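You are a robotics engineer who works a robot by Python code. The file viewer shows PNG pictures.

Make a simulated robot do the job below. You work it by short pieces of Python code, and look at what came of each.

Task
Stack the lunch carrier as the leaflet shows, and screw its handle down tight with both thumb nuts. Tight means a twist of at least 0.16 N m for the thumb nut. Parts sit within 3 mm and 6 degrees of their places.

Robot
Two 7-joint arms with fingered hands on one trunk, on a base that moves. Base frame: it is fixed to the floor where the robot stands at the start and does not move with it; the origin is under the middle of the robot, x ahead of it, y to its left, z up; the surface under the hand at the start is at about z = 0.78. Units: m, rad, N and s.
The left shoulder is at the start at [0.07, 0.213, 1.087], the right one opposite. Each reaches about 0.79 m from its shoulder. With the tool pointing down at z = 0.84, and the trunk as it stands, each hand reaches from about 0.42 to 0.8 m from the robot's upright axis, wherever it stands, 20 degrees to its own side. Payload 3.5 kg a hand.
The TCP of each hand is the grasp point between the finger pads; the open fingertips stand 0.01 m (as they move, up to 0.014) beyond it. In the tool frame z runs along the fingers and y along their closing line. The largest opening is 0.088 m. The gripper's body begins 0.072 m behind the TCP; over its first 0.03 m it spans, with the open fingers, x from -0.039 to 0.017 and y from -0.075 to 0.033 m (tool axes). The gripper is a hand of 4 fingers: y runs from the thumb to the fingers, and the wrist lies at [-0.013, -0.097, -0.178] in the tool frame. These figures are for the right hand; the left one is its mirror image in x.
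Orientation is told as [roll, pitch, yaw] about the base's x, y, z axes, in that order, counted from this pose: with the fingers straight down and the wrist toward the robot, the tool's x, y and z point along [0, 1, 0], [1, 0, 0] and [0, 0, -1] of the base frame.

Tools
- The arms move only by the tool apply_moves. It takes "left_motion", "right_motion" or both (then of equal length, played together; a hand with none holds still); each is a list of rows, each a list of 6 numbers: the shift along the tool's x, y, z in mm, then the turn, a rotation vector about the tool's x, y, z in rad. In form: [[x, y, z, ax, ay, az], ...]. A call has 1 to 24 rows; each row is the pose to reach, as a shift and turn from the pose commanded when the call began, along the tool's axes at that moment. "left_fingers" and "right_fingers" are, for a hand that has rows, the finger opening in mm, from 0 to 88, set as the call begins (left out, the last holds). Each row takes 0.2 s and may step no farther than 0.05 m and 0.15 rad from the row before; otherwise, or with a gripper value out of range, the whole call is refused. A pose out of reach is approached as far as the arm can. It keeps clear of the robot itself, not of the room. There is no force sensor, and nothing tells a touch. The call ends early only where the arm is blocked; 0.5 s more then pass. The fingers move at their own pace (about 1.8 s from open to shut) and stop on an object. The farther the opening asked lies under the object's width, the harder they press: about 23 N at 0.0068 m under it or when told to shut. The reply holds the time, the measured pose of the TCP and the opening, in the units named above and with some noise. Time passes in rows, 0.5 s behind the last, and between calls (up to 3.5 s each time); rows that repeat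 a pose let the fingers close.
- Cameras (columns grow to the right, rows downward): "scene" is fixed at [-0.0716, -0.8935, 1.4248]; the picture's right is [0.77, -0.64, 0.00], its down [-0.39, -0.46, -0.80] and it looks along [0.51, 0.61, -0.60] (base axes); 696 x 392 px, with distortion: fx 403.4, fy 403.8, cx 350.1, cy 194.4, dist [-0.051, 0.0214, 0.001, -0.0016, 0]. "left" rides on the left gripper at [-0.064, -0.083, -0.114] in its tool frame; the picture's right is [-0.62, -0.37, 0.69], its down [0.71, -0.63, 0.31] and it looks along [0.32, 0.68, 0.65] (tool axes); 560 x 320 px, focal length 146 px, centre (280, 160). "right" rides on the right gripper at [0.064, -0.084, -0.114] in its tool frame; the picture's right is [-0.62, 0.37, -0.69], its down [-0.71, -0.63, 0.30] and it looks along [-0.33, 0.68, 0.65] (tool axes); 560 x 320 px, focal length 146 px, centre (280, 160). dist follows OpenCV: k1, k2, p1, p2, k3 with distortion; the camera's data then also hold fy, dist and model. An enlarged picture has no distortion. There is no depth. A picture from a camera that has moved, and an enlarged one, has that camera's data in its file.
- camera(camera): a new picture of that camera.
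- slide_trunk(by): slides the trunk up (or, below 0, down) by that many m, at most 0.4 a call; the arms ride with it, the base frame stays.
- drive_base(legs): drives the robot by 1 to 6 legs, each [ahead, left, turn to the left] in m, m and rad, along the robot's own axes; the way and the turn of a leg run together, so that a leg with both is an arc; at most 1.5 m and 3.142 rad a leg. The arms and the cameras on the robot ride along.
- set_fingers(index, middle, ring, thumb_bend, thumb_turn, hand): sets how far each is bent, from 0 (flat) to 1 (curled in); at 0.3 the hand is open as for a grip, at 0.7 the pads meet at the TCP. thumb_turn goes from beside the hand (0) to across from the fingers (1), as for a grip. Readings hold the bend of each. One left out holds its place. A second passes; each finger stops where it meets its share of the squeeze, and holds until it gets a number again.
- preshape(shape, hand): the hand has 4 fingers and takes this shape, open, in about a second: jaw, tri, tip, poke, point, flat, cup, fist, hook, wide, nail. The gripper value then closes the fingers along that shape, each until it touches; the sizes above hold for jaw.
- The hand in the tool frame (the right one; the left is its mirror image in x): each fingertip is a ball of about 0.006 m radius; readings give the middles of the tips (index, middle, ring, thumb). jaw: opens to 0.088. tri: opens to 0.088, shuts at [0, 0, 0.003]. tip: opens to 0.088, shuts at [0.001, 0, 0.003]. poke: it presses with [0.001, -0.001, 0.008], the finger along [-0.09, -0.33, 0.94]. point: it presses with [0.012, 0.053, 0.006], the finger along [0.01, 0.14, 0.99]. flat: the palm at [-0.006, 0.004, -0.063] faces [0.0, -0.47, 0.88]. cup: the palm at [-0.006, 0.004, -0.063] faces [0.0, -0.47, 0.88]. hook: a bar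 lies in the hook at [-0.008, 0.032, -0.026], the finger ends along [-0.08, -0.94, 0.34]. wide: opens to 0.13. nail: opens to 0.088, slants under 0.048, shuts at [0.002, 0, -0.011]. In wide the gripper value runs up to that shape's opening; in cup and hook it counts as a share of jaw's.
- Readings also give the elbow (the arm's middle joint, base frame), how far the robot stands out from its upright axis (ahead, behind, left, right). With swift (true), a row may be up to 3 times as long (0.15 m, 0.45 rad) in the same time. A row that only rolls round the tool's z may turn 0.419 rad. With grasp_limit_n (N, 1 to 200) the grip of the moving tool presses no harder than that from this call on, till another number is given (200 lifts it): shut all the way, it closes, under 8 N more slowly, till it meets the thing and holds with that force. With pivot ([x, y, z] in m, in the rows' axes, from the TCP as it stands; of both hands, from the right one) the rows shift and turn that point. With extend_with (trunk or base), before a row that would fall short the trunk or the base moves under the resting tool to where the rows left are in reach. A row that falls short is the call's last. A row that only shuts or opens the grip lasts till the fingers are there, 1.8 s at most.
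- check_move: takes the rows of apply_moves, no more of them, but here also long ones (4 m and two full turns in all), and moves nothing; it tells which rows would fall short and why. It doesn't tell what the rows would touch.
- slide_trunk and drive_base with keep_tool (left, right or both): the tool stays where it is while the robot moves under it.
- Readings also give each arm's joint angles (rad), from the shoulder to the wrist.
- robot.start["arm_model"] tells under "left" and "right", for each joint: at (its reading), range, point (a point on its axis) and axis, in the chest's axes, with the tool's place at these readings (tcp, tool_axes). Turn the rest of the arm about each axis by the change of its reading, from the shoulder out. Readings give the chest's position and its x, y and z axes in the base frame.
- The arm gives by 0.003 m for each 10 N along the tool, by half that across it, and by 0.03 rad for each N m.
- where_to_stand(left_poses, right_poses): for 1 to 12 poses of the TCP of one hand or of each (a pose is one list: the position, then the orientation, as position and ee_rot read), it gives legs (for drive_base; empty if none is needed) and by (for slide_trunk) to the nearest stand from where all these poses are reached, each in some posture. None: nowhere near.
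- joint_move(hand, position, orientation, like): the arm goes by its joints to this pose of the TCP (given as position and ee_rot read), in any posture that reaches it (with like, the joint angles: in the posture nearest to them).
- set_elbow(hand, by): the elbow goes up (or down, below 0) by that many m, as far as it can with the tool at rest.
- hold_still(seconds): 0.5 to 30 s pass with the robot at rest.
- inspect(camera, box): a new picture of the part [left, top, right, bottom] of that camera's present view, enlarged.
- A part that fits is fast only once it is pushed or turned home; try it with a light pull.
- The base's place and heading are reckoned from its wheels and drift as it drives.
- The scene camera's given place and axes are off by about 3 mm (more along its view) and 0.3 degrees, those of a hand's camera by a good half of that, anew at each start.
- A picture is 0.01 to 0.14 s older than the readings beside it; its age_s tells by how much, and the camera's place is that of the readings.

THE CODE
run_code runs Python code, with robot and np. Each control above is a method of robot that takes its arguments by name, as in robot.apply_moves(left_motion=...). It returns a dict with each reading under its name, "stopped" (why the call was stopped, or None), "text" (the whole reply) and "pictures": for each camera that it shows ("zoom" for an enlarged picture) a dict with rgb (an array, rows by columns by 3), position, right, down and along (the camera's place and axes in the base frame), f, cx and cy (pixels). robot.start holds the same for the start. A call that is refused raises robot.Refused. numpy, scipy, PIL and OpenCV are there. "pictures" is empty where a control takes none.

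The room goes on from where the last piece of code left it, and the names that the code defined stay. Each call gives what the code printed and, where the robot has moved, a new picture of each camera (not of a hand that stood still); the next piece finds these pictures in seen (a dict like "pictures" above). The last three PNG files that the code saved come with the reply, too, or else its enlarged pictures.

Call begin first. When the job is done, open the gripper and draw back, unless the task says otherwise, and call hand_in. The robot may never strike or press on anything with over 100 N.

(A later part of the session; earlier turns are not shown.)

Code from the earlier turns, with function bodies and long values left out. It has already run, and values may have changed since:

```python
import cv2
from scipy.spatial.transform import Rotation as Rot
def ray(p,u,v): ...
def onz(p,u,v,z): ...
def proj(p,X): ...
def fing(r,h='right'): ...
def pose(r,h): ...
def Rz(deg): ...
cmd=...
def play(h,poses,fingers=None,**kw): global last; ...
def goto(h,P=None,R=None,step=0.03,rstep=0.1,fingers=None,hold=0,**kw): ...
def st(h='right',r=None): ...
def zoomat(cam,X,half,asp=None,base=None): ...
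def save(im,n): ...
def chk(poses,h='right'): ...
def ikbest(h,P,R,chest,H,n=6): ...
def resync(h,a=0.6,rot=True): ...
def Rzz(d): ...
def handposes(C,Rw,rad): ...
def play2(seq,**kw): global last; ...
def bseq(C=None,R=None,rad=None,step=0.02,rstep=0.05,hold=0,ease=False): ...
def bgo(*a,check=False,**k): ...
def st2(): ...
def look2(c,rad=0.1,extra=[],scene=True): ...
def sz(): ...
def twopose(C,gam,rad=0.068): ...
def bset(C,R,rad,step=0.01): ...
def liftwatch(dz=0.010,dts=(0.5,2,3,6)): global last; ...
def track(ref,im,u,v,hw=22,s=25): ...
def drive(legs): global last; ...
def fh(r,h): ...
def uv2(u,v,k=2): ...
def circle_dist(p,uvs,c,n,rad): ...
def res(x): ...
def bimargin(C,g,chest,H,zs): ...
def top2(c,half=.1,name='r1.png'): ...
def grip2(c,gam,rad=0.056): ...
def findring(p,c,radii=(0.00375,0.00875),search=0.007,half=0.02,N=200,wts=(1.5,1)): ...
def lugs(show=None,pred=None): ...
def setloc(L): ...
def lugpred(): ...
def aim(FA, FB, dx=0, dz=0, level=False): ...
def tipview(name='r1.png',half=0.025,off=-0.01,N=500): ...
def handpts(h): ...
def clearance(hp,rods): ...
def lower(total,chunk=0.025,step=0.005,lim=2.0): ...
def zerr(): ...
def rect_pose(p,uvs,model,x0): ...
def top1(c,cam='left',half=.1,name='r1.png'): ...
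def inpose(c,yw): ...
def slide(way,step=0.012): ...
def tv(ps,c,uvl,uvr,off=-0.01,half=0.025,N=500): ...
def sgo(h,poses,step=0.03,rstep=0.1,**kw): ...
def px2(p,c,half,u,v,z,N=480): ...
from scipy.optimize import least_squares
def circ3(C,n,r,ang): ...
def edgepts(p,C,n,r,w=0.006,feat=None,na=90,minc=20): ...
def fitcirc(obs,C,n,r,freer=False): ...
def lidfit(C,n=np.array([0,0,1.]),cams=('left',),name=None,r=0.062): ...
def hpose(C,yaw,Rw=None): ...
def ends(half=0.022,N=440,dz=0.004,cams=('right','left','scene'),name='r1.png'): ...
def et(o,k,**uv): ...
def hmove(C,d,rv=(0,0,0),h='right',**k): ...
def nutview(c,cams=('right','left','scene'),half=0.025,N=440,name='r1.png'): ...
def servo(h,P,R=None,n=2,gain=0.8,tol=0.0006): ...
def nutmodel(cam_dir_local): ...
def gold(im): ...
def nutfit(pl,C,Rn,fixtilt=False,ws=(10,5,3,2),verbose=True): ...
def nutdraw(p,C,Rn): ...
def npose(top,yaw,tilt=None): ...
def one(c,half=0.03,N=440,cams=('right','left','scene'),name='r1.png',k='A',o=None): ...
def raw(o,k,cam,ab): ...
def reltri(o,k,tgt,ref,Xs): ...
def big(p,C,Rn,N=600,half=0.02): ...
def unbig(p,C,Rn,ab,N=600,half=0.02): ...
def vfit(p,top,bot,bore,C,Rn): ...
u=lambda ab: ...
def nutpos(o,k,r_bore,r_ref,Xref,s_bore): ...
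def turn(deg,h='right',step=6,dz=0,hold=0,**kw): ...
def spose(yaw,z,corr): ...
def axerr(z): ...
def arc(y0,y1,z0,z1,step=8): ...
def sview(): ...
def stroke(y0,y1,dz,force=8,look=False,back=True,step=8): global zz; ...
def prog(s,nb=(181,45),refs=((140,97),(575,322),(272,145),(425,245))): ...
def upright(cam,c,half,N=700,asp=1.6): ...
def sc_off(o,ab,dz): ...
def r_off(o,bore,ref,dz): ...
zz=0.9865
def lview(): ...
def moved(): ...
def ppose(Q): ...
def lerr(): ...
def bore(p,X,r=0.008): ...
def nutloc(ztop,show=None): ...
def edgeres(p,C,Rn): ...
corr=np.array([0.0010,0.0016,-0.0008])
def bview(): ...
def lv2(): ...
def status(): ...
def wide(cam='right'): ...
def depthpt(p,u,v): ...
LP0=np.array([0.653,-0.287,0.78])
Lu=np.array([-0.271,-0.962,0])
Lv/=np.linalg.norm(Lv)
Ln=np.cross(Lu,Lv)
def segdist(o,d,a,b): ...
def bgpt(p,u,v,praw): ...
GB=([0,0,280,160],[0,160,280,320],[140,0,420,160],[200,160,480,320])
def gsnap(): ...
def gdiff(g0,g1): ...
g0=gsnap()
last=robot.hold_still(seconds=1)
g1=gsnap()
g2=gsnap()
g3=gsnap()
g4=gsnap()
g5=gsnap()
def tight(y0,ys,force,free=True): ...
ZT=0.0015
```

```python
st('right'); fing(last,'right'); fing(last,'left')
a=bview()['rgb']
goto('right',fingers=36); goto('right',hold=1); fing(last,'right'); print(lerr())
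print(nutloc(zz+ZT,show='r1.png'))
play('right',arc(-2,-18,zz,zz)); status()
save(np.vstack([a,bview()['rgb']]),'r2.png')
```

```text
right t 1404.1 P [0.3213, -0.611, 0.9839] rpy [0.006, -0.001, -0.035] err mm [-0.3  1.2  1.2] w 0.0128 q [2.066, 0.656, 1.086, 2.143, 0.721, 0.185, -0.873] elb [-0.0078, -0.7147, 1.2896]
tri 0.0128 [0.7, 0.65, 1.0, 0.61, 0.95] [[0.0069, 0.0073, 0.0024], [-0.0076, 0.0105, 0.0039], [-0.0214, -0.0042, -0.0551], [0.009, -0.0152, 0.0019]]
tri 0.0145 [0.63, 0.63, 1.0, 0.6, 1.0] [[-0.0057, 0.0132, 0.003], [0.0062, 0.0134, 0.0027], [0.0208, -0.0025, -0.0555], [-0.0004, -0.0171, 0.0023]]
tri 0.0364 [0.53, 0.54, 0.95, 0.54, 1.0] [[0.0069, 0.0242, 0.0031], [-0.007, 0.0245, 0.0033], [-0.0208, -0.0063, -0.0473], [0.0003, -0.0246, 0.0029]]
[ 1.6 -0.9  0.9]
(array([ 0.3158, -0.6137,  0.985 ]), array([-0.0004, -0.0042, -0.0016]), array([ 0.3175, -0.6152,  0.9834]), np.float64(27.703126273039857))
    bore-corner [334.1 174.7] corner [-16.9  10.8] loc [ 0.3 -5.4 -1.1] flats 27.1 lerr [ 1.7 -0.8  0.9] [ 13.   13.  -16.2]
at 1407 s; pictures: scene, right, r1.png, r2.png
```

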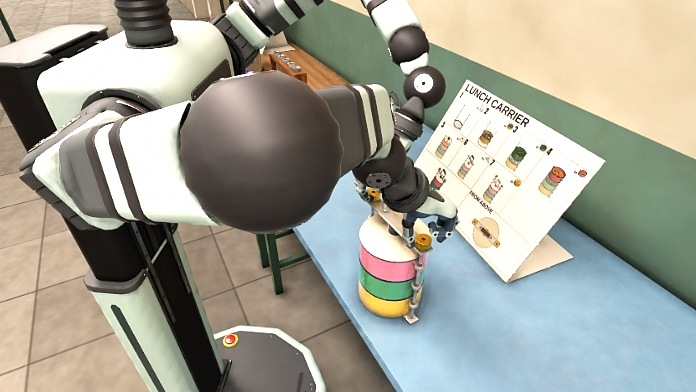

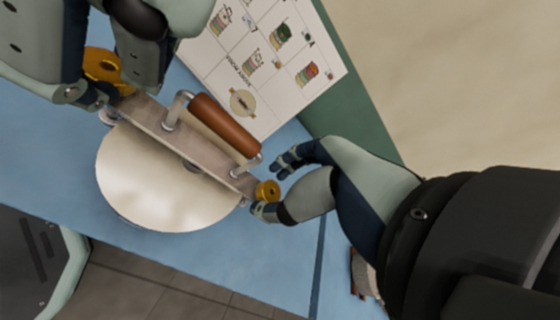

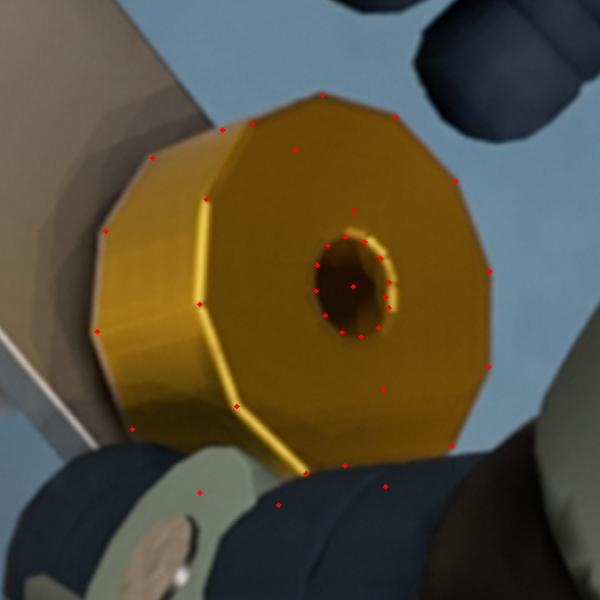

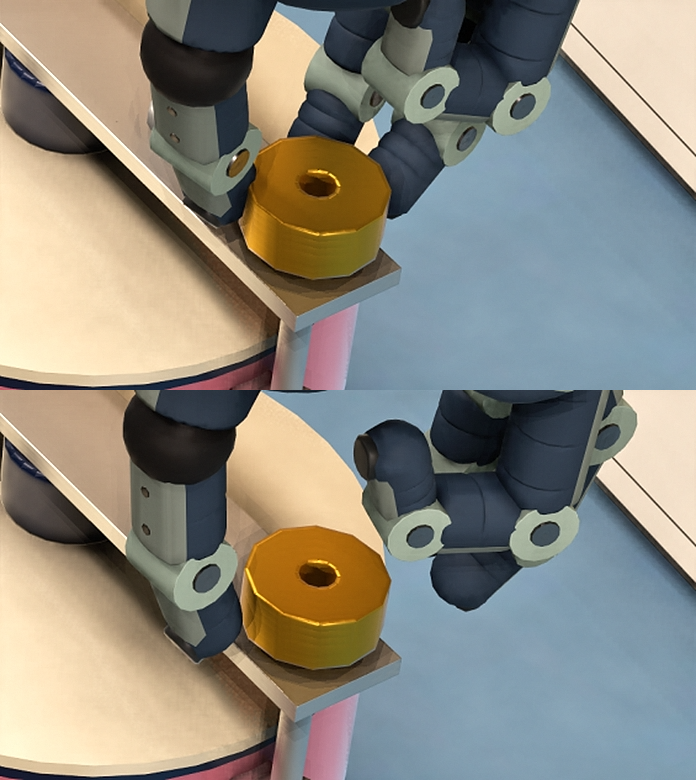

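```python
AX=np.array([0.3168,-0.6138])
play('right',arc(-18,-3,zz,zz)+[spose(-3,zz,corr)]); print(nutloc(zz+ZT),axerr(zz))
goto('right',fingers=0,grasp_limit_n=12); goto('right',hold=1); fing(last,'right')
goto('left',fingers=36,grasp_limit_n=8); goto('left',hold=1); fing(last,'left')
AL=np.array([0.3402,-0.4736]); zl=0.9845; corl=np.array([-0.0012,0.0009,-0.0008]); nll=np.array([0,-0.0018,0])
def lpose(yaw,z=None):
    R=Rz(yaw); return np.r_[AL,zl if z is None else z]+corl-R@nll,R
def larc(y0,y1,step=8):
    n=max(1,int(np.ceil(abs(y1-y0)/step))); return [lpose(y0+(y1-y0)*k/n) for k in range(1,n+1)]
def laxerr():
    P,R=pose(last,'left'); return ((P+R@nll-np.r_[AL,zl])*1000).round(1)
def lyaw(): return np.degrees(last['left_ee_rot'][2])%360-360
def lnut(show=None):
    P,R=pose(last,'left'); zt=zl+0.002; X=np.r_[AL,zt]; p=zoomat('left',X,26); b=bore(p,X,0.009); C=onz(p,*b,zt); fits=[]
    for a in (0,10,20):
        try: fits.append(nutfit([p],C,Rzz(a),fixtilt=True,ws=(5,3,2),verbose=False))
        except Exception: pass
    if not fits: return C,R.T@(C-P),None,np.nan
    ph=min(fits,key=lambda t:edgeres(p,*t))
    if show: save(big(p,*ph),show)
    return C,R.T@(C-P),ph[0],(np.degrees(np.arctan2(ph[1][1,0],ph[1][0,0]))+15)%30
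print(chk(larc(-179,-220),'left'))
goto('left',*lpose(-179),hold=1); print(laxerr(),lnut('r1.png'))
play('left',larc(-179,-200)); st('left'); print(laxerr(),lnut())
```

```text
(array([ 0.3174, -0.6149,  0.985 ]), array([-0.0006, -0.0025, -0.0011]), array([ 0.3189, -0.6162,  0.9837]), np.float64(27.33686182066392)) [ 1.3025 -0.6064  0.411 ]
tri 0.0165 [0.65, 0.65, 1.0, 0.58, 1.0] [[0.0068, 0.0105, 0.0044], [-0.0076, 0.0118, 0.0034], [-0.0213, -0.0051, -0.0539], [-0.0004, -0.0203, 0.0021]]
tri 0.0361 [0.53, 0.54, 0.95, 0.53, 1.0] [[-0.0068, 0.0241, 0.003], [0.0071, 0.0244, 0.0026], [0.0207, -0.0051, -0.0469], [-0.0005, -0.0252, 0.0015]]
every row is in reach
[-0.3 -0.1  0.8] (array([ 0.3417, -0.4722,  0.9865]), array([-0.0015, -0.0036, -0.0012]), array([ 0.3406, -0.4731,  0.9855]), np.float64(22.729811826988005))
left t 1413.8 P [0.3386, -0.4735, 0.9828] rpy [0.0, -0.003, 2.795] err mm [ 1.3 -1.4 -0.9] w 0.0361 q [2.272, 0.141, 0.599, 1.791, 0.096, -1.063, -2.33] elb [0.4343, -0.2941, 1.3606]
[ 0.1 -0.5 -1.7] (array([ 0.3396, -0.4733,  0.9865]), array([-0.0006, -0.0009, -0.0037]), array([ 0.3394, -0.4734,  0.987 ]), np.float64(22.058389717521237))
at 1414 s; pictures: scene, right, left, r1.png
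```

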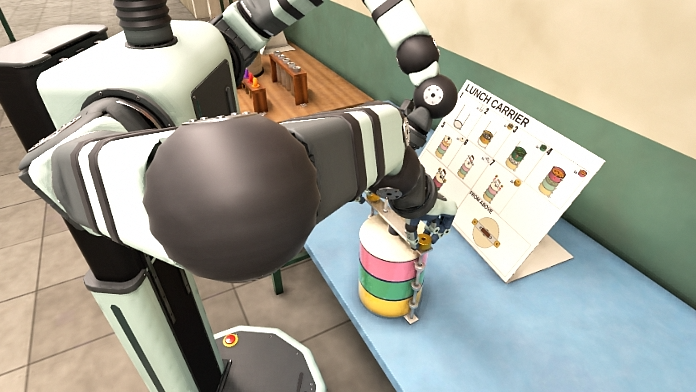

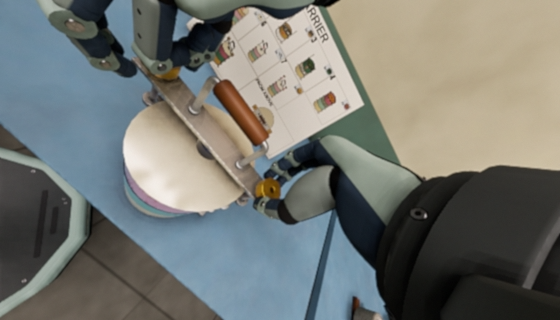

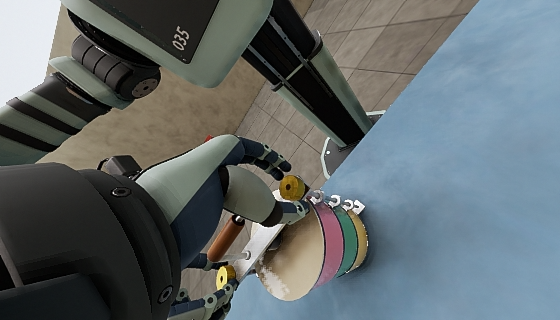

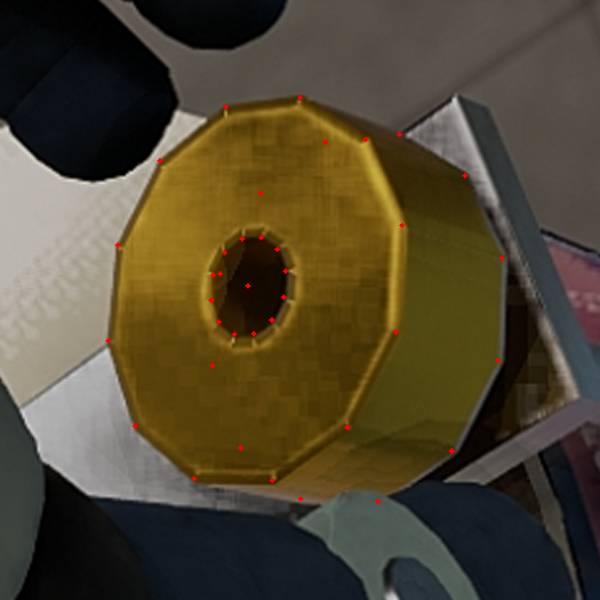

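```python
corl=np.array([-0.0012,0.0010,-0.0003])
def rerr(): return ((pose(last,'right')[0]-cmd['right'][0])*1000).round(1)
def lstroke(y0,ys,force,verbose=True):
    play('left',larc(lyaw(),y0)+[lpose(y0)]); ph=lnut()[3]; ph0=ph; tot=0
    goto('left',fingers=0,grasp_limit_n=force); y=y0; out=[]
    for y1 in ys:
        play('left',larc(y,y1,step=4)); y=y1; C,loc,_,p=lnut(); d=(p-ph+22)%30-22; tot+=d; ph=p
        t=np.array(last['left_fingertips'])[[0,1,3]]*1000
        if verbose: print('   yaw',y,'lag %.2f'%(lyaw()-y),'nut %.1f'%tot,'loc',(loc*1000).round(1),'tips x',t[:,0].round(1),'y',t[:,1].round(1),'err',laxerr(),'R',rerr())
    goto('left',fingers=36); C,loc,_,p=lnut(); tot+=(p-ph+15)%30-15
    print('stroke',y0,'->',ys[-1],'nut turned %.1f'%tot,'flats %.1f'%p,'nut at',C[:2].round(4)); return tot
for i in range(8):
    tot=lstroke(-179,(-191,-203,-215),8,verbose=(i<2))
    if tot>-24: break
lnut('r1.png')
```

```text
yaw -191 lag -0.03 nut -0.6 loc [-1.9 -3.1 -3.2] tips x [-8.3  8.7 -3. ] y [ 14.4  13.4 -18.2] err [-0.5 -0.5 -1.2] R [-0.4 -1.1  1.1]
   yaw -203 lag 0.11 nut -2.5 loc [ 1.6 -2.2 -2.6] tips x [-8.1  7.  -3. ] y [ 12.6  13.8 -18.2] err [ 0.9  1.9 -0.6] R [-0.3 -1.1  1.1]
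   yaw -215 lag 0.42 nut -2.0 loc [-1.2 -3.4 -3. ] tips x [-8.2  7.  -2.1] y [ 13.3  13.8 -18.5] err [-0.7  0.9 -1. ] R [-0.3 -1.   1.1]
stroke -179 -> -215 nut turned -0.3 flats 23.2 nut at [ 0.3413 -0.4722]
at 1421 s; pictures: scene, left, r1.png
```

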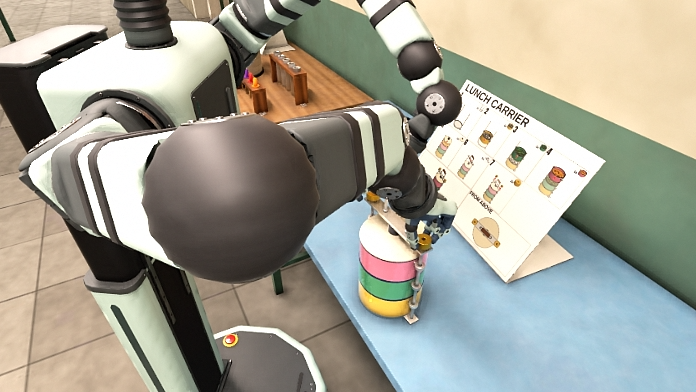

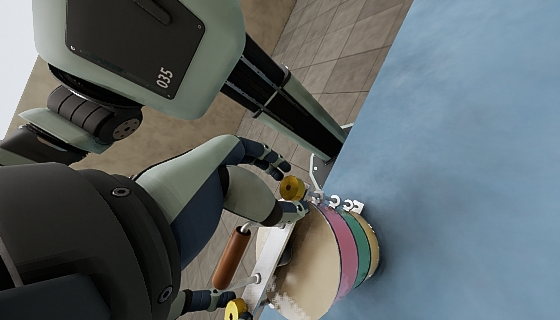

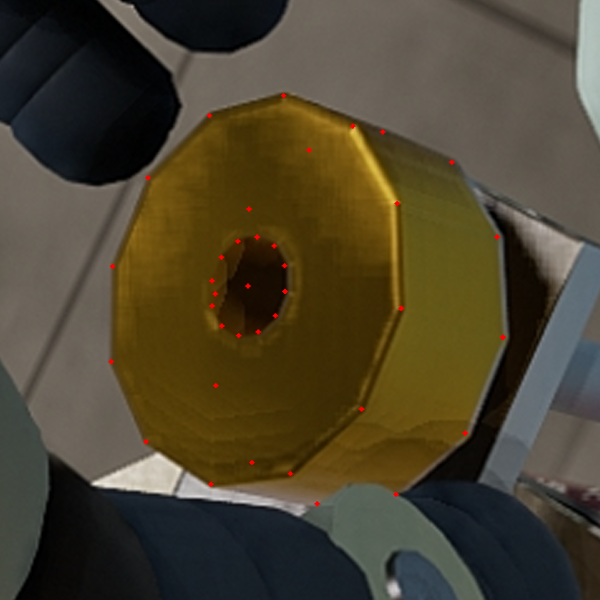

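```python
def lagavg(h,n=4):
    global last
    v=[]
    for i in range(n):
        last=robot.hold_still(seconds=0.5); P,R=pose(last,h); v.append(Rot.from_matrix(R@cmd[h][1].T).as_rotvec()[2]*1000)
    return np.round(v,1)
def lrun(y0,ys,force):
    play('left',larc(lyaw(),y0)+[lpose(y0)]); ph=lnut()[3]; tot=0
    if force: goto('left',fingers=0,grasp_limit_n=force); goto('left',hold=1)
    y=y0
    for y1 in ys:
        play('left',larc(y,y1,step=3)+[lpose(y1)]); y=y1; C,loc,_,p=lnut(); d=(p-ph+22)%30-22; tot+=d; ph=p
        t=np.array(last['left_fingertips'])[[0,1,3]]*1000; lg=lagavg('left',2)
        print('   yaw',y,'lag mrad',lg,'nut %.1f'%tot,'tips x',t[:,0].round(1),'y',t[:,1].round(1),'err',laxerr(),'R',rerr(),'q7',last['left_joint angles'][6])
        if force and (abs(t[2,0])>6): print('thumb slipped'); break
    if force:
        goto('left',fingers=36); C,loc,_,p=lnut(); tot+=(p-ph+15)%30-15
        print('released: lag',lagavg('left',2),'nut turned %.1f'%tot,'flats %.1f'%p,'nut at',C[:2].round(4))
AL=np.array([0.3405,-0.4731])
print('free'); lrun(-187,(-195,-203,-209,-215),0)
print('14 N'); lrun(-187,(-195,-203,-209,-215),14)
```

```text
free
   yaw -195 lag mrad [4.2 4.2] nut 0.2 tips x [-7.5  7.2  0.4] y [ 24.   23.2 -24.2] err [-1.4  1.  -0.1] R [-0.6 -1.2  1.2] q7 -2.279
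   yaw -203 lag mrad [0.8 0.8] nut 0.2 tips x [-7.5  7.2  0.4] y [ 24.   23.2 -24.2] err [-0.5  0.2  0.3] R [-0.3 -1.3  1.2] q7 -2.388
   yaw -209 lag mrad [2.6 2.6] nut -0.2 tips x [-7.5  7.2  0.4] y [ 24.   23.2 -24.2] err [-0.4  0.9  0.3] R [-0.3 -1.2  1.1] q7 -2.464
   yaw -215 lag mrad [1.3 1.3] nut 0.0 tips x [-7.5  7.2  0.4] y [ 24.   23.2 -24.2] err [0.2 0.2 0.8] R [-0.4 -1.5  1.1] q7 -2.541
14 N
   yaw -195 lag mrad [5.2 5.2] nut 1.6 tips x [-6.8  7.  -1.6] y [ 13.2  12.8 -17.5] err [-0.3  1.3 -0.9] R [-0.6 -1.4  1.1] q7 -2.285
   yaw -203 lag mrad [9.8 9.8] nut -1.1 tips x [-9.   7.  -1.9] y [ 12.   12.8 -17.4] err [-0.3  2.2 -1. ] R [-0.6 -1.4  1.1] q7 -2.384
   yaw -209 lag mrad [5.6 5.6] nut -2.4 tips x [-6.5  6.5  0.3] y [ 11.7  12.3 -19.3] err [-0.2  2.3 -0.8] R [-0.5 -1.4  1. ] q7 -2.464
   yaw -215 lag mrad [8.3 8.3] nut -4.6 tips x [-6.5  6.5  0.3] y [ 11.7  12.3 -19.4] err [-0.3  1.6 -0.7] R [-0.5 -1.4  1.1] q7 -2.539
released: lag [2.3 2.3] nut turned -4.4 flats 19.1 nut at [ 0.3416 -0.4733]
at 1444 s; pictures: scene, 2450_zoom.png, 2455_zoom.png, 2460_zoom.png
```

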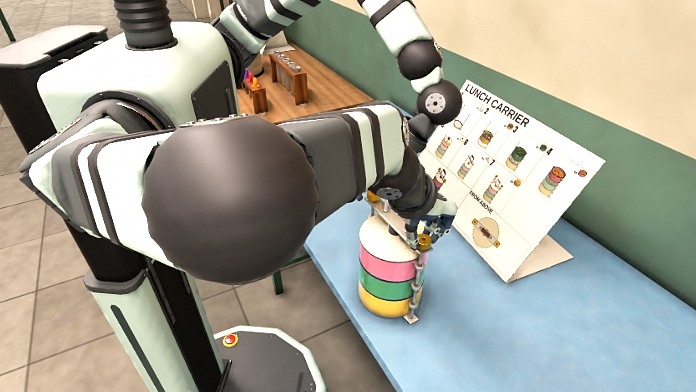

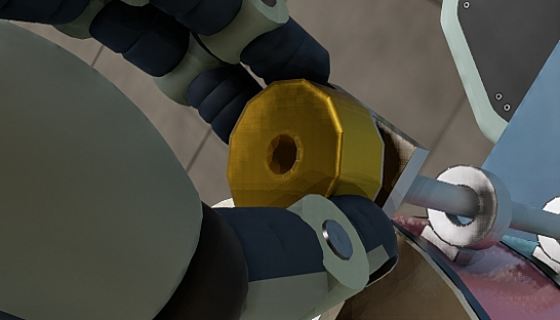

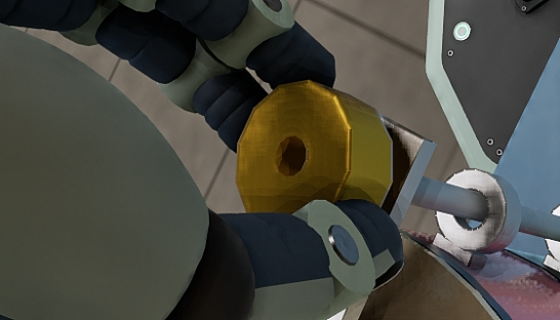

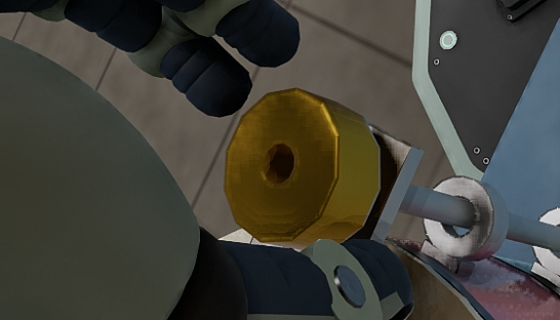

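```python
AL=np.array([0.3408,-0.4735])
print('free'); lrun(-191,(-199,-205,-210,-215,-219),0)
print('full'); lrun(-191,(-199,-205,-210,-215,-219),200)
fing(last,'right')
```

```text
free
   yaw -199 lag mrad [1. 1.] nut -0.4 tips x [-7.3  7.1 -0.1] y [ 23.   23.8 -25.1] err [-0.4  1.  -0.1] R [-0.5 -1.2  1.3] q7 -2.321
   yaw -205 lag mrad [-0.3 -0.3] nut -0.5 tips x [-7.3  7.1 -0.1] y [ 23.   23.8 -25.1] err [-0.2  0.5 -0.3] R [-0.4 -1.1  1.1] q7 -2.4
   yaw -210 lag mrad [5. 5.] nut 0.2 tips x [-7.3  7.1 -0.1] y [ 23.   23.8 -25.1] err [-0.4  1.1  1.3] R [-0.4 -1.2  1.1] q7 -2.461
   yaw -215 lag mrad [-1.7 -1.7] nut -0.4 tips x [-7.3  7.1 -0.1] y [ 23.   23.8 -25.1] err [1.3 2.1 0.4] R [-0.5 -1.3  1.1] q7 -2.531
   yaw -219 lag mrad [5.1 5.1] nut 0.1 tips x [-7.3  7.1 -0.1] y [ 23.   23.8 -25.1] err [-0.2  0.6  0.2] R [-0.5 -1.2  1.1] q7 -2.576
full
   yaw -199 lag mrad [3. 3.] nut 0.8 tips x [-9.   8.  -2.4] y [ 10.7  14.  -16.7] err [0.4 0.9 0.3] R [-0.6 -1.2  0.9] q7 -2.335
   yaw -205 lag mrad [4.7 3.7] nut -0.5 tips x [-9.   7.9 -3.4] y [ 10.7  12.6 -16.8] err [0.3 1.7 0.2] R [-0.5 -1.1  1. ] q7 -2.414
   yaw -210 lag mrad [11. 11.] nut 0.4 tips x [-9.2  8.8 -2.4] y [ 10.1  12.8 -16.4] err [ 1.5  2.3 -0.3] R [-0.4 -1.   1. ] q7 -2.471
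   yaw -215 lag mrad [12.3 12.3] nut -7.3 tips x [-9.2  7.1 -0.7] y [ 10.1  14.4 -17.5] err [ 1.9  2.1 -0.1] R [-0.4 -1.   1. ] q7 -2.539
   yaw -219 lag mrad [5.1 5.1] nut 0.3 tips x [-4.6  9.4  2. ] y [  7.4  15.7 -11.9] err [-0.3  4.2 -0.6] R [-1.  -3.5  1. ] q7 -2.595
released: lag [1.1 1.1] nut turned -4.0 flats 15.7 nut at [ 0.3363 -0.4734]
tri 0.0158 [0.66, 0.64, 1.0, 0.6, 1.0] [[0.0081, 0.0106, 0.0031], [-0.0084, 0.0118, 0.0031], [-0.022, -0.0032, -0.055], [-0.0002, -0.0207, 0.0027]]
at 1473 s; pictures: scene, left, 2514_zoom.png, 2519_zoom.png, 2524_zoom.png
```

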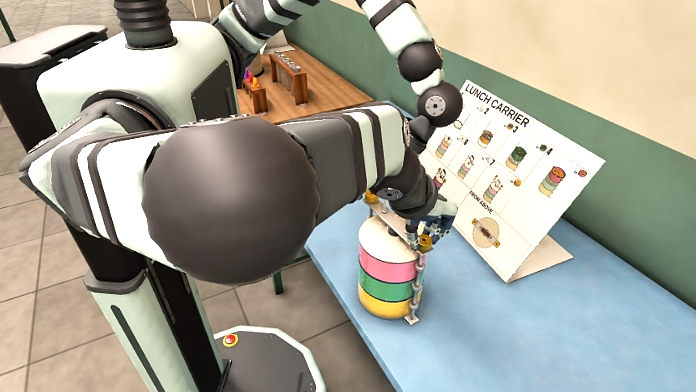

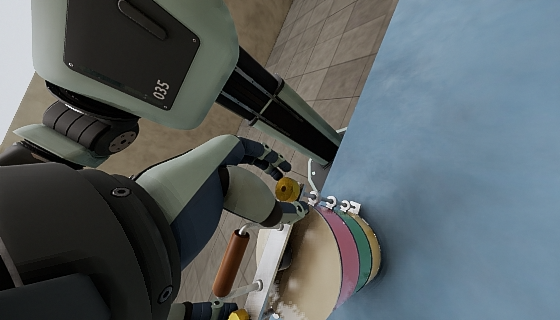

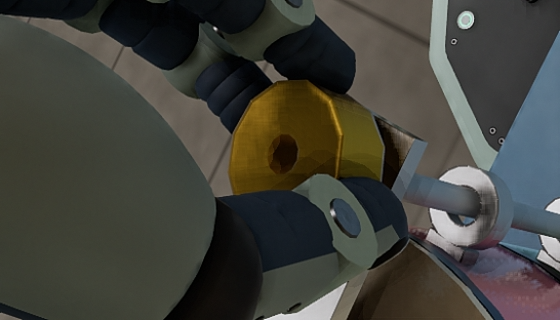

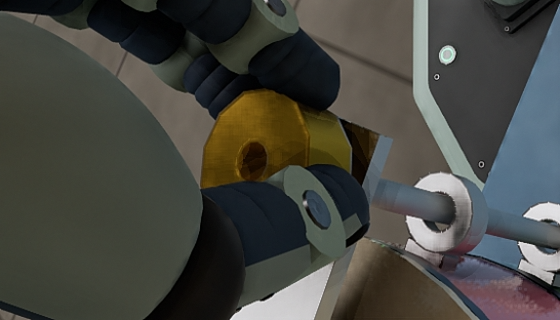

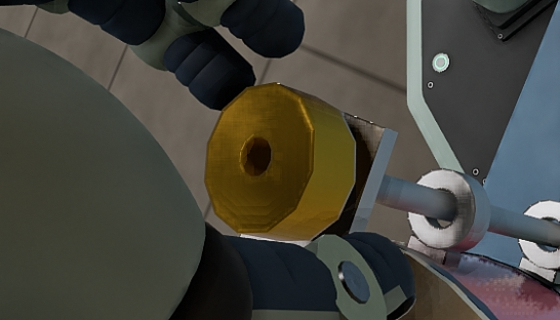

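```python
print(rerr())
goto('right',fingers=36,grasp_limit_n=8); goto('right',hold=1)
C=lnut()[0]; print(C); AL=C[:2]+[-0.0005,-0.0005]
play('left',larc(lyaw(),-194)+[lpose(-194)]); print(lnut(),laxerr())
goto('left',fingers=0,grasp_limit_n=14); goto('left',hold=1); fing(last,'left'); print(lerr())
r=nutloc(zz+ZT); print(r,axerr(zz))
```

```text
[-1.1 -4.   0.8]
[ 0.336  -0.4742  0.9865]
(array([ 0.3355, -0.4743,  0.9865]), array([ 0.0007, -0.0013, -0.0021]), array([ 0.3346, -0.4748,  0.9861]), np.float64(14.701238821908776)) [ 0.7  0.9 -0.1]
tri 0.0159 [0.63, 0.63, 1.0, 0.6, 1.0] [[-0.0081, 0.0124, 0.004], [0.0064, 0.0133, 0.0036], [0.0207, -0.0059, -0.0522], [0.0006, -0.019, 0.0032]]
[0.8 0.5 0.6]
(array([ 0.3161, -0.6149,  0.985 ]), array([ 0.0005, -0.0025, -0.0013]), array([ 0.3181, -0.6166,  0.9829]), np.float64(29.06448626211423)) [ 0.0026 -1.7028  0.211 ]
at 1478 s; pictures: scene, right, left, 2531_zoom.png, 2534_zoom.png, 2538_zoom.png
```

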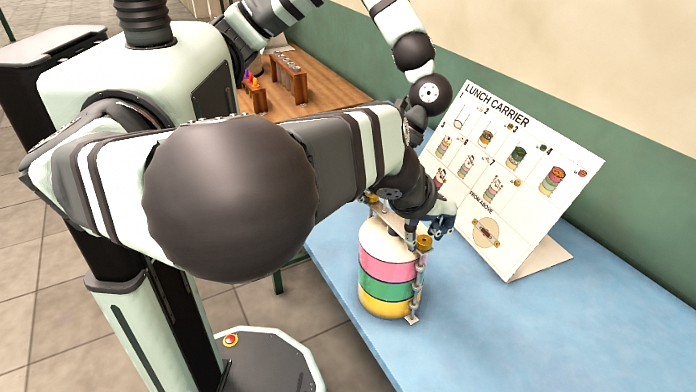

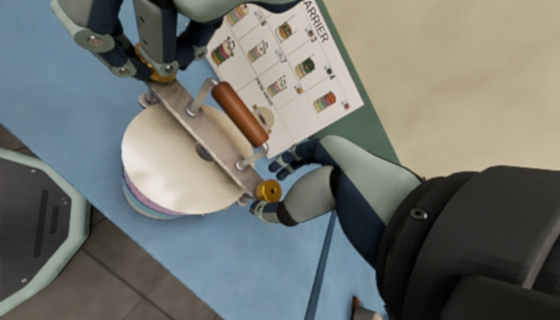

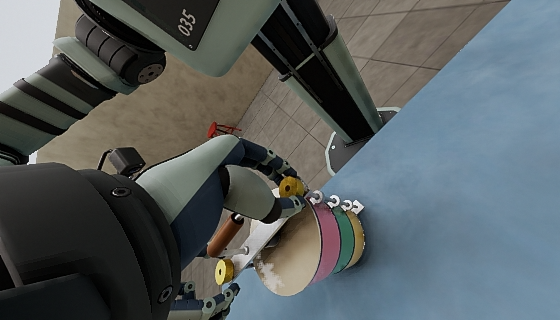

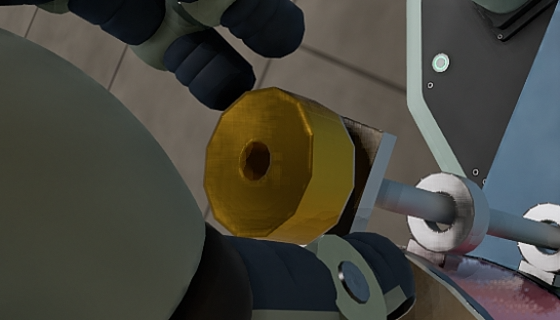

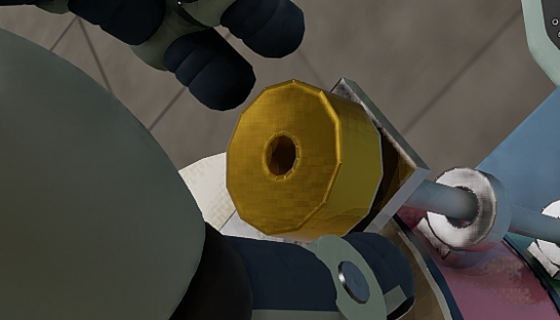

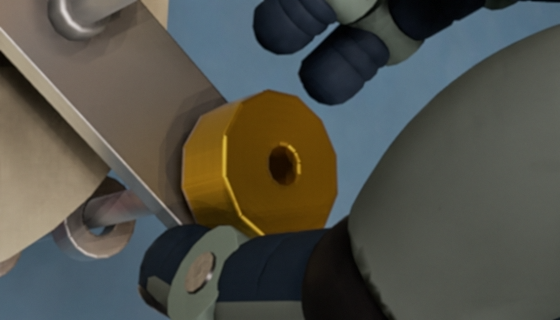

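```python
AX=np.array([0.3162,-0.6143])
def ryaw(): return np.degrees(last['right_ee_rot'][2])
def rnut():
    try: return nutloc(zz+ZT)
    except Exception: return None,None,None,np.nan
def rrun(y0,ys,force,base=0):
    play('right',arc(ryaw(),y0,zz,zz)+[spose(y0,zz,corr)]); ph=rnut()[3]; ph0=ph; tot=0; lags=[]
    if force: goto('right',fingers=0,grasp_limit_n=force); goto('right',hold=1)
    y=y0
    for y1 in ys:
        play('right',arc(y,y1,zz,zz,step=3)+[spose(y1,zz,corr)]); y=y1; p=rnut()[3]; tot=(p-ph0+22)%30-22
        t=np.array(last['right_fingertips'])[[0,1,3]]*1000; lg=lagavg('right',1)[0]; lags.append(lg)
        print('   yaw',y,'lag mrad',lg,'nut %.1f'%tot,'tips x',t[:,0].round(1),'y',t[:,1].round(1),'err',axerr(zz).round(1),'L',lerr())
        if force and (t[2,0]>2 or (len(lags)>1 and np.mean(lags[-2:])-base>11)): print('enough'); break
    if force:
        goto('right',fingers=36); goto('right',hold=1); C,loc,_,p=rnut()
        print('released: lag',lagavg('right',1),'nut turned %.1f'%((p-ph0+22)%30-22),'flats %.1f'%p,'nut at',C[:2].round(4))
    return lags
print('free'); fr=rrun(29,(22,17,13,9,5,1),0)
print('full'); ld=rrun(29,(22,17,13,9,5,1),200,base=np.mean(fr))
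nutloc(zz+ZT,show='r1.png')
```

```text
free
   yaw 22 lag mrad -2.0 nut -0.1 tips x [ 7.  -6.7 -0.3] y [ 23.6  24.  -25.3] err [ 0.1 -0.2  0. ] L [0.8 0.5 0.7]
   yaw 17 lag mrad 2.3 nut 0.1 tips x [ 7.  -6.7 -0.3] y [ 23.6  24.  -25.3] err [-0.  -0.1 -0.2] L [0.8 0.5 0.7]
   yaw 13 lag mrad 5.1 nut 0.4 tips x [ 7.  -6.7 -0.3] y [ 23.6  24.  -25.3] err [0.5 1.3 0.8] L [0.8 0.5 0.7]
   yaw 9 lag mrad 1.9 nut -0.5 tips x [ 7.  -6.7 -0.3] y [ 23.6  24.  -25.3] err [0.4 1.1 1.5] L [0.8 0.5 0.7]
   yaw 5 lag mrad 3.7 nut 0.2 tips x [ 7.  -6.7 -0.3] y [ 23.6  24.  -25.3] err [0.7 0.9 1.7] L [0.8 0.5 0.7]
   yaw 1 lag mrad 1.6 nut -0.1 tips x [ 7.  -6.7 -0.3] y [ 23.6  24.  -25.3] err [0.3 0.9 1.4] L [0.9 0.5 0.7]
full
   yaw 22 lag mrad 0.0 nut -0.9 tips x [  7.2 -12.8  -2.1] y [  9.5  10.3 -18.4] err [-0.5 -0.6 -0.5] L [0.8 0.5 0.6]
   yaw 17 lag mrad 6.3 nut -0.9 tips x [ 5.  -9.5 -5. ] y [  8.5  12.1 -19.4] err [-0.1  2.5  0.3] L [0.9 0.7 0.7]
   yaw 13 lag mrad 11.1 nut -0.4 tips x [ 5.  -9.5 -4.8] y [  8.5  12.1 -19.5] err [0.2 2.7 0.3] L [1.1 0.7 0.7]
   yaw 9 lag mrad 10.9 nut -2.7 tips x [  4.2 -10.1  -3.8] y [ 10.   11.  -19.5] err [ 1.7  2.3 -1.3] L [1.2 0.6 0.7]
   yaw 5 lag mrad 2.7 nut -1.4 tips x [ 5.3 -4.  -2.9] y [ 10.3  10.9 -20. ] err [ 2.5 -1.6  1.2] L [ 1.1 -0.4  0.2]
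   yaw 1 lag mrad -1.5 nut nan tips x [ 5.7 -9.  13.9] y [-0.9 -7.8  4.1] err [ 2.4 -1.   1.3] L [ 1.8 -1.3  0.3]
enough
numpy/_core/fromnumeric.py:3860: RuntimeWarning: Mean of empty slice.
  return _methods._mean(a, axis=axis, dtype=dtype,
numpy/_core/_methods.py:144: RuntimeWarning: invalid value encountered in scalar divide
  ret = ret.dtype.type(ret / rcount)
Traceback (most recent call last):
  File "code202", line 20, in <module>
    print('full'); ld=rrun(29,(22,17,13,9,5,1),200,base=np.mean(fr))
                      ~~~~^^^^^^^^^^^^^^^^^^^^^^^^^^^^^^^^^^^^^^^^^^
  File "code202", line 17, in rrun
    print('released: lag',lagavg('right',1),'nut turned %.1f'%((p-ph0+22)%30-22),'flats %.1f'%p,'nut at',C[:2].round(4))
                                                                                                         ~^^^^
TypeError: 'NoneType' object is not subscriptable
at 1505 s; pictures: scene, right, left, 2590_zoom.png, 2594_zoom.png, 2599_zoom.png
```

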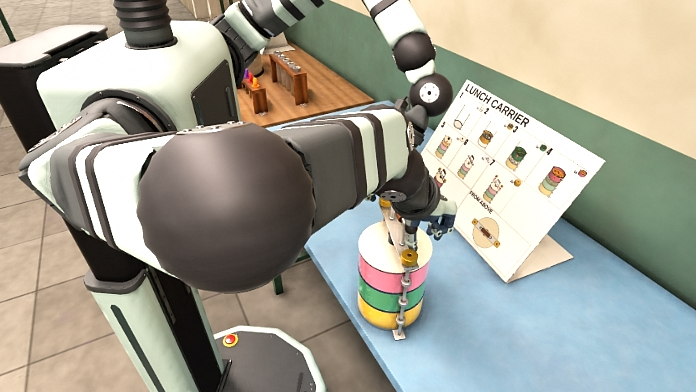

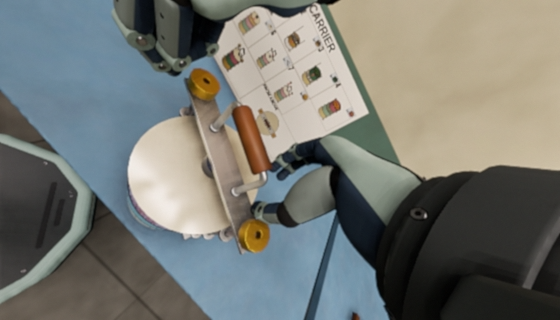

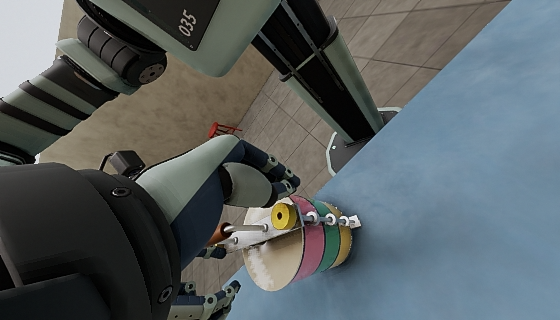

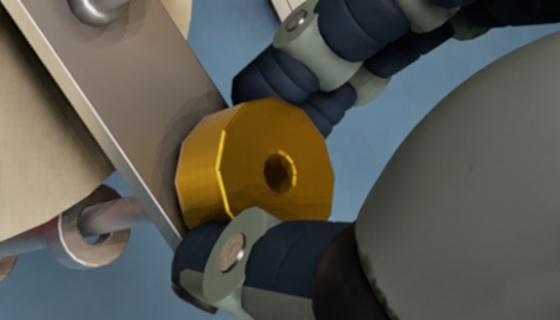

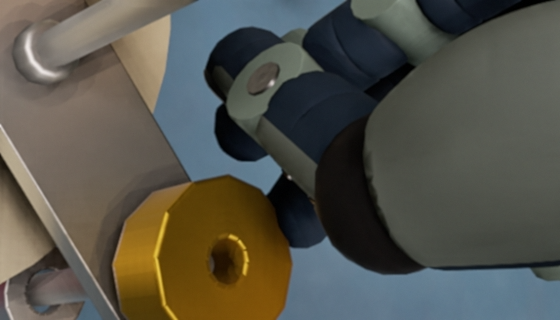

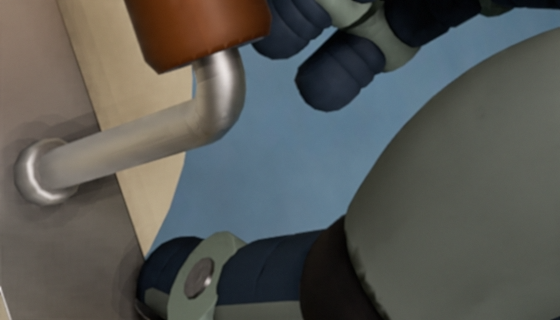

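```python
st2(); fing(last,'left'); fing(last,'right')
s=robot.inspect(camera='scene',box=[300,190,500,350])['pictures']['zoom']; save(s['rgb'],'r1.png')
pr=robot.inspect(camera='right',box=[110,50,370,270])['pictures']['zoom']; save(cv2.resize(pr['rgb'],None,fx=2,fy=2,interpolation=cv2.INTER_CUBIC),'r2.png')
pl=robot.inspect(camera='left',box=[170,150,390,310])['pictures']['zoom']; save(cv2.resize(pl['rgb'],None,fx=2,fy=2,interpolation=cv2.INTER_CUBIC),'r3.png')
prr=robot.camera(camera='right')['pictures']['right']
a=onz(prr,205,82,0.9865); b=onz(prr,256,235,0.9865); print(a,b,np.linalg.norm(a-b),(a+b)/2,np.degrees(np.arctan2(*(a-b)[[1,0]]))-90)
```

```text
left t 1505.3 P [0.3349, -0.4725, 0.9849] rpy [0.0, 0.002, 2.9] err mm [2.4 0.7 0.7] w 0.0 q [2.257, 0.209, 0.656, 1.831, 0.161, -0.995, -2.269] elb [0.4447, -0.2809, 1.3529]
right t 1505.3 P [0.3184, -0.6136, 0.9829] rpy [0.001, 0.0, 0.017] err mm [-0.6 -0.9  0.2] w 0.0369 q [2.049, 0.679, 1.093, 2.133, 0.71, 0.157, -0.953] elb [-0.0141, -0.7191, 1.2858]
tri 0.0 [0.71, 0.72, 1.0, 0.7, 1.0] [[-0.0071, 0.0012, 0.0028], [0.0077, 0.0008, 0.0029], [0.0206, -0.0038, -0.0536], [-0.0001, 0.0001, 0.0008]]
tri 0.0369 [0.54, 0.53, 0.95, 0.53, 1.0] [[0.0072, 0.0235, 0.0031], [-0.0071, 0.0245, 0.0031], [-0.0213, -0.006, -0.0471], [0.0, -0.025, 0.002]]
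[ 0.3431 -0.4984  0.9865] [ 0.2719 -0.6205  0.9865] 0.14129498634488755 [ 0.3075 -0.5595  0.9865] -30.282625239694653
at 1505 s; pictures: r1.png, r2.png, r3.png
```

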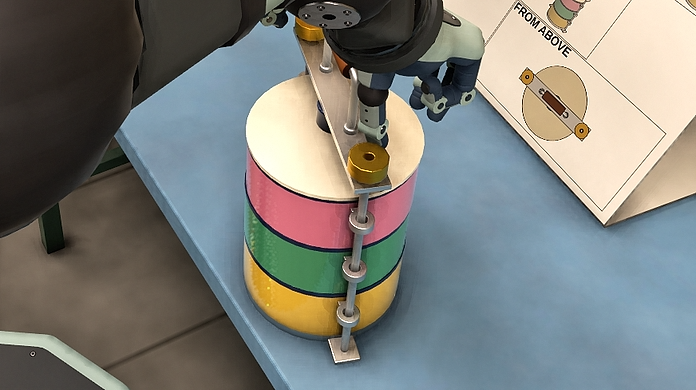

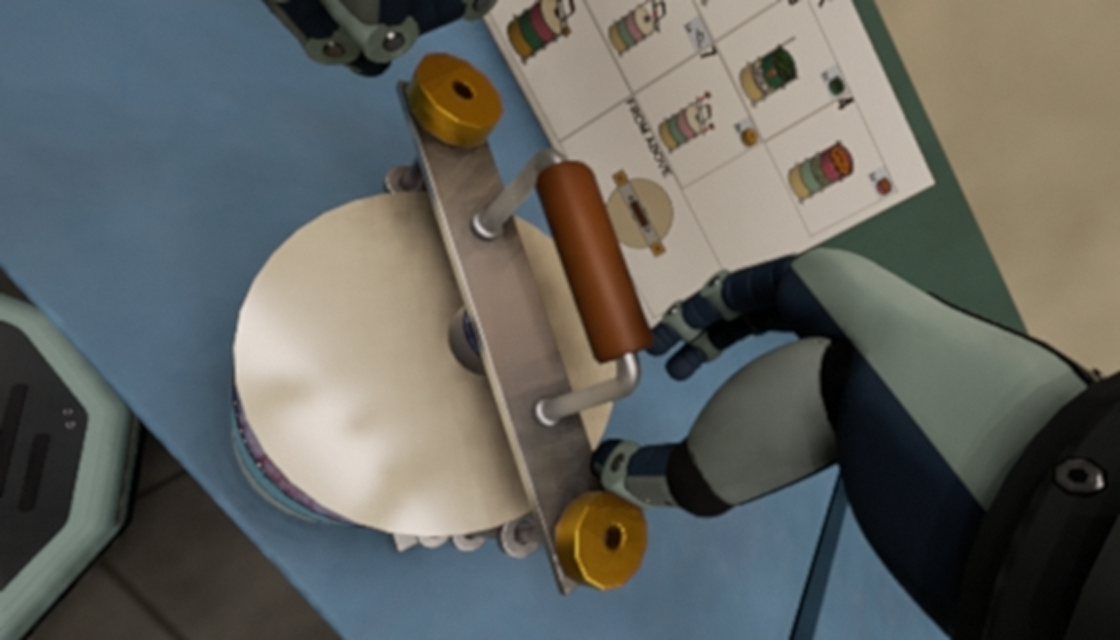

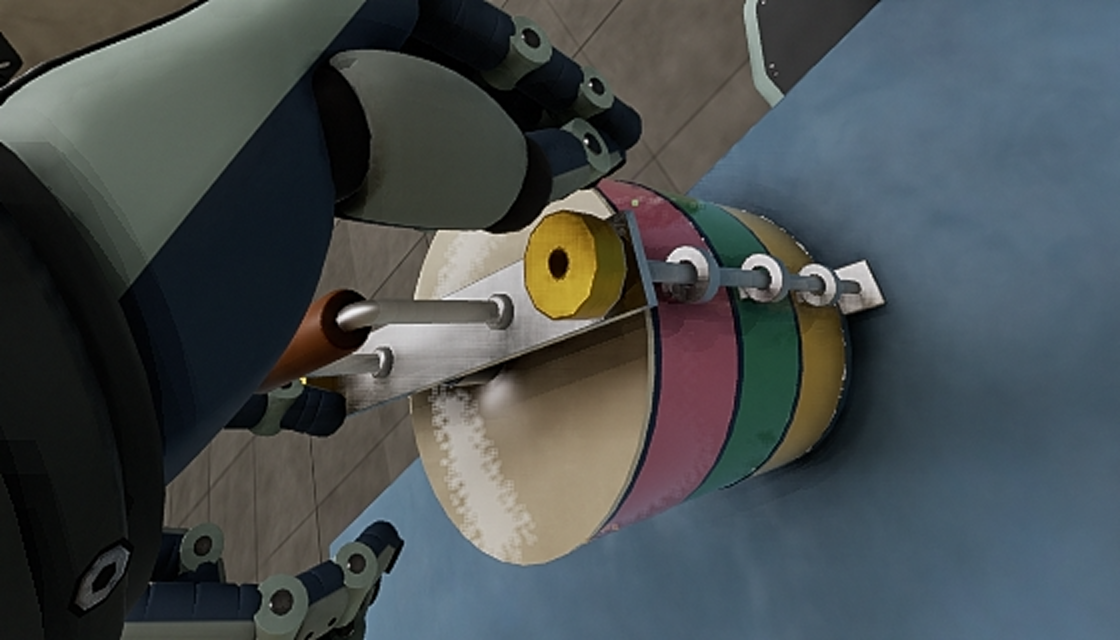

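```python
goto('right',cmd['right'][0]+[0.003,-0.001,0.004]); goto('right',cmd['right'][0]+[0.002,-0.002,0.02],step=0.005); goto('right',cmd['right'][0]+[0,0,0.06],step=0.015,hold=1)
goto('left',cmd['left'][0]+[0,0.003,0.02],step=0.005); goto('left',cmd['left'][0]+[0,0,0.05],step=0.015,hold=1); st2()
NA=np.array([0.3431,-0.4984,0.9865]); NB=np.array([0.2719,-0.6205,0.9865])
def phase(cam,X):
    p=zoomat(cam,X,24); b=bore(p,X,0.009); C=onz(p,*b,X[2]); fits=[]
    for a in (0,10,20):
        try: fits.append(nutfit([p],C,Rzz(a),fixtilt=True,ws=(5,3,2),verbose=False))
        except Exception: pass
    ph=min(fits,key=lambda t:edgeres(p,*t)); return C,(np.degrees(np.arctan2(ph[1][1,0],ph[1][0,0]))+15)%30,big(p,*ph,N=400)
ims=[]; res={}
for cam,X,k in (('right',NA,'A'),('right',NB,'B'),('left',NA,'A2')):
    try:
        C,ph,im=phase(cam,X); res[k]=(C,ph); ims.append(im); print(k,C,ph)
    except Exception as e: print(k,'fail',e)
d=res['A'][0]-res['B'][0]; yw=np.degrees(np.arctan2(d[1],d[0]))-90; print('strap yaw',yw,{k:round((v[1]-yw)%30,1) for k,v in res.items()})
save(np.hstack(ims),'r1.png')
```

```text
left t 1512.0 P [0.3338, -0.4683, 1.054] rpy [0.0, 0.002, 2.9] err mm [ 1.3  1.9 -0.2] w 0.0 q [2.403, 0.271, 0.714, 1.841, 0.162, -1.143, -2.182] elb [0.4381, -0.2477, 1.3892]
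right t 1512.0 P [0.3232, -0.6164, 1.0673] rpy [0.001, 0.0, 0.017] err mm [-0.8 -0.7  0.6] w 0.0369 q [2.225, 0.679, 1.19, 2.079, 0.831, -0.07, -0.876] elb [-0.0281, -0.7046, 1.3301]
A [ 0.3439 -0.4976  0.9865] 25.755788584419626
B [ 0.2725 -0.6217  0.9865] 6.102010308173988
A2 [ 0.3458 -0.5015  0.9865] 23.017532650745842
strap yaw -29.92662382564602 {'A': np.float64(25.7), 'B': np.float64(6.0), 'A2': np.float64(22.9)}
at 1512 s; pictures: scene, right, left, r1.png
```

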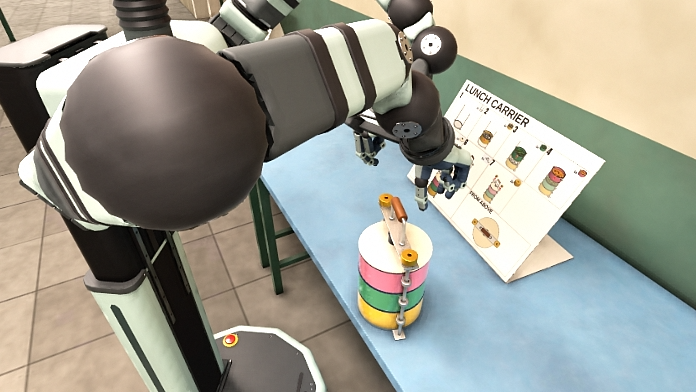

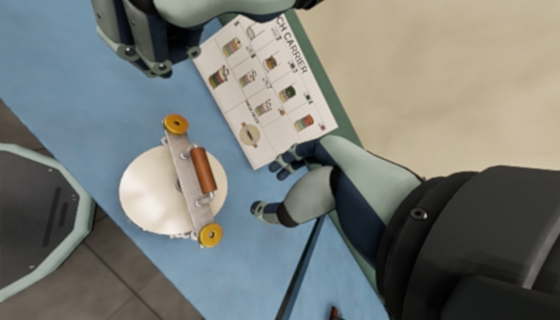

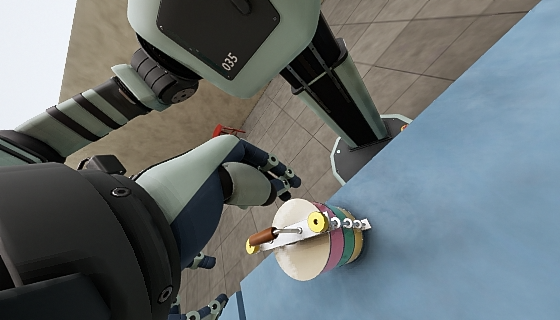

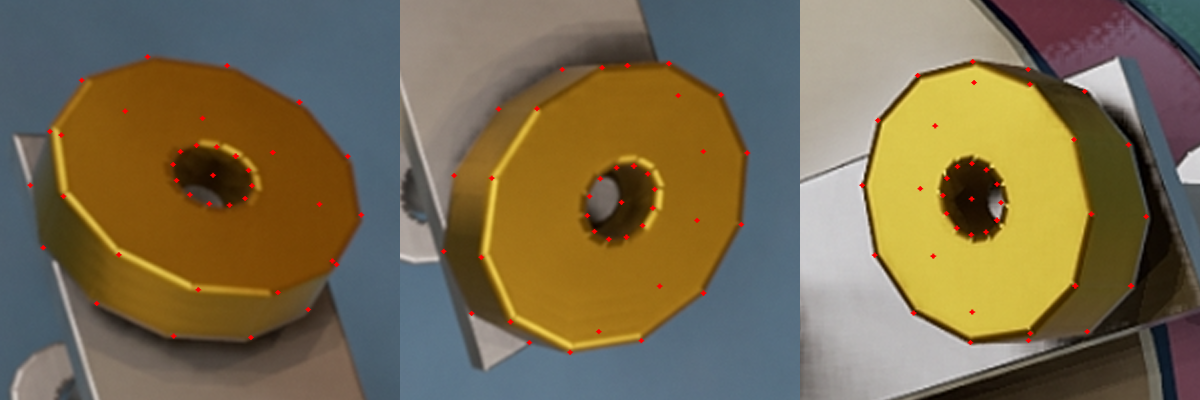

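```python
sgo('left',[(np.array([0.45,-0.46,1.05]),Rz(-165)),(np.array([0.50,-0.52,0.97]),Rz(-150))],step=0.025)
Cc=(res['A'][0]+res['B'][0])/2; Rg=Rz(-30); Pg=np.array([Cc[0],Cc[1],1.0005])+Rg@[0.004,0,0]
sgo('right',[(Pg+[0,0,0.07],Rg)],step=0.02,rstep=0.08)
last=robot.preshape(shape='jaw',hand='right')
goto('right',fingers=50,grasp_limit_n=200); goto('right',Pg+[0,0,0.045],Rg,step=0.012,hold=1); servo('right',Pg+[0,0,0.045]); fing(last,'right')
print(chk([(Pg,Rg),(Pg+[0.035,0.004,0.01],Rz(1))],'right'))
goto('right',cmd['right'][0]-[0,0,0.045],step=0.008,hold=1); st('right')
save(upright('left',Cc+[0,0,0.0],0.06,N=500,asp=1.8),'r1.png')
s=zoomat('scene',Cc,45); save(s['rgb'],'r2.png')
```

```text
left t 1515.7 P [0.501, -0.5206, 0.9705] rpy [0.003, 0.003, -2.614] err mm [ 1.  -0.6  0.5] w 0.0 q [2.079, 0.445, 0.611, 1.426, 0.195, -0.944, -1.953] elb [0.4965, -0.2393, 1.3021]
right t 1517.7 P [0.3102, -0.5578, 1.0707] rpy [0.003, 0.005, -0.525] err mm [-0.  -1.6  0.2] w 0.0369 q [2.377, 0.36, 1.269, 2.283, 1.133, 0.075, 0.106] elb [0.0333, -0.6443, 1.388]
servo right [-0.1  1.  -0.1]
jaw 0.0504 [0.47, 0.47, 0.47, 0.47, 1.0] [[0.0042, 0.0309, 0.0043], [-0.009, 0.0312, 0.0031], [-0.0232, 0.0325, 0.0001], [0.0006, -0.0321, 0.003]]
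every row is in reach
right t 1523.9 P [0.311, -0.5542, 1.0006] rpy [0.0, 0.008, -0.524] err mm [ 1.3 -0.3  0.5] w 0.0504 q [2.222, 0.276, 1.166, 2.316, 1.105, 0.311, 0.173] elb [0.0724, -0.651, 1.3533]
cam [ 0.543 -0.423  1.085] px/mm 4.166666666666667
at 1524 s; pictures: scene, right, left, r1.png, r2.png
```

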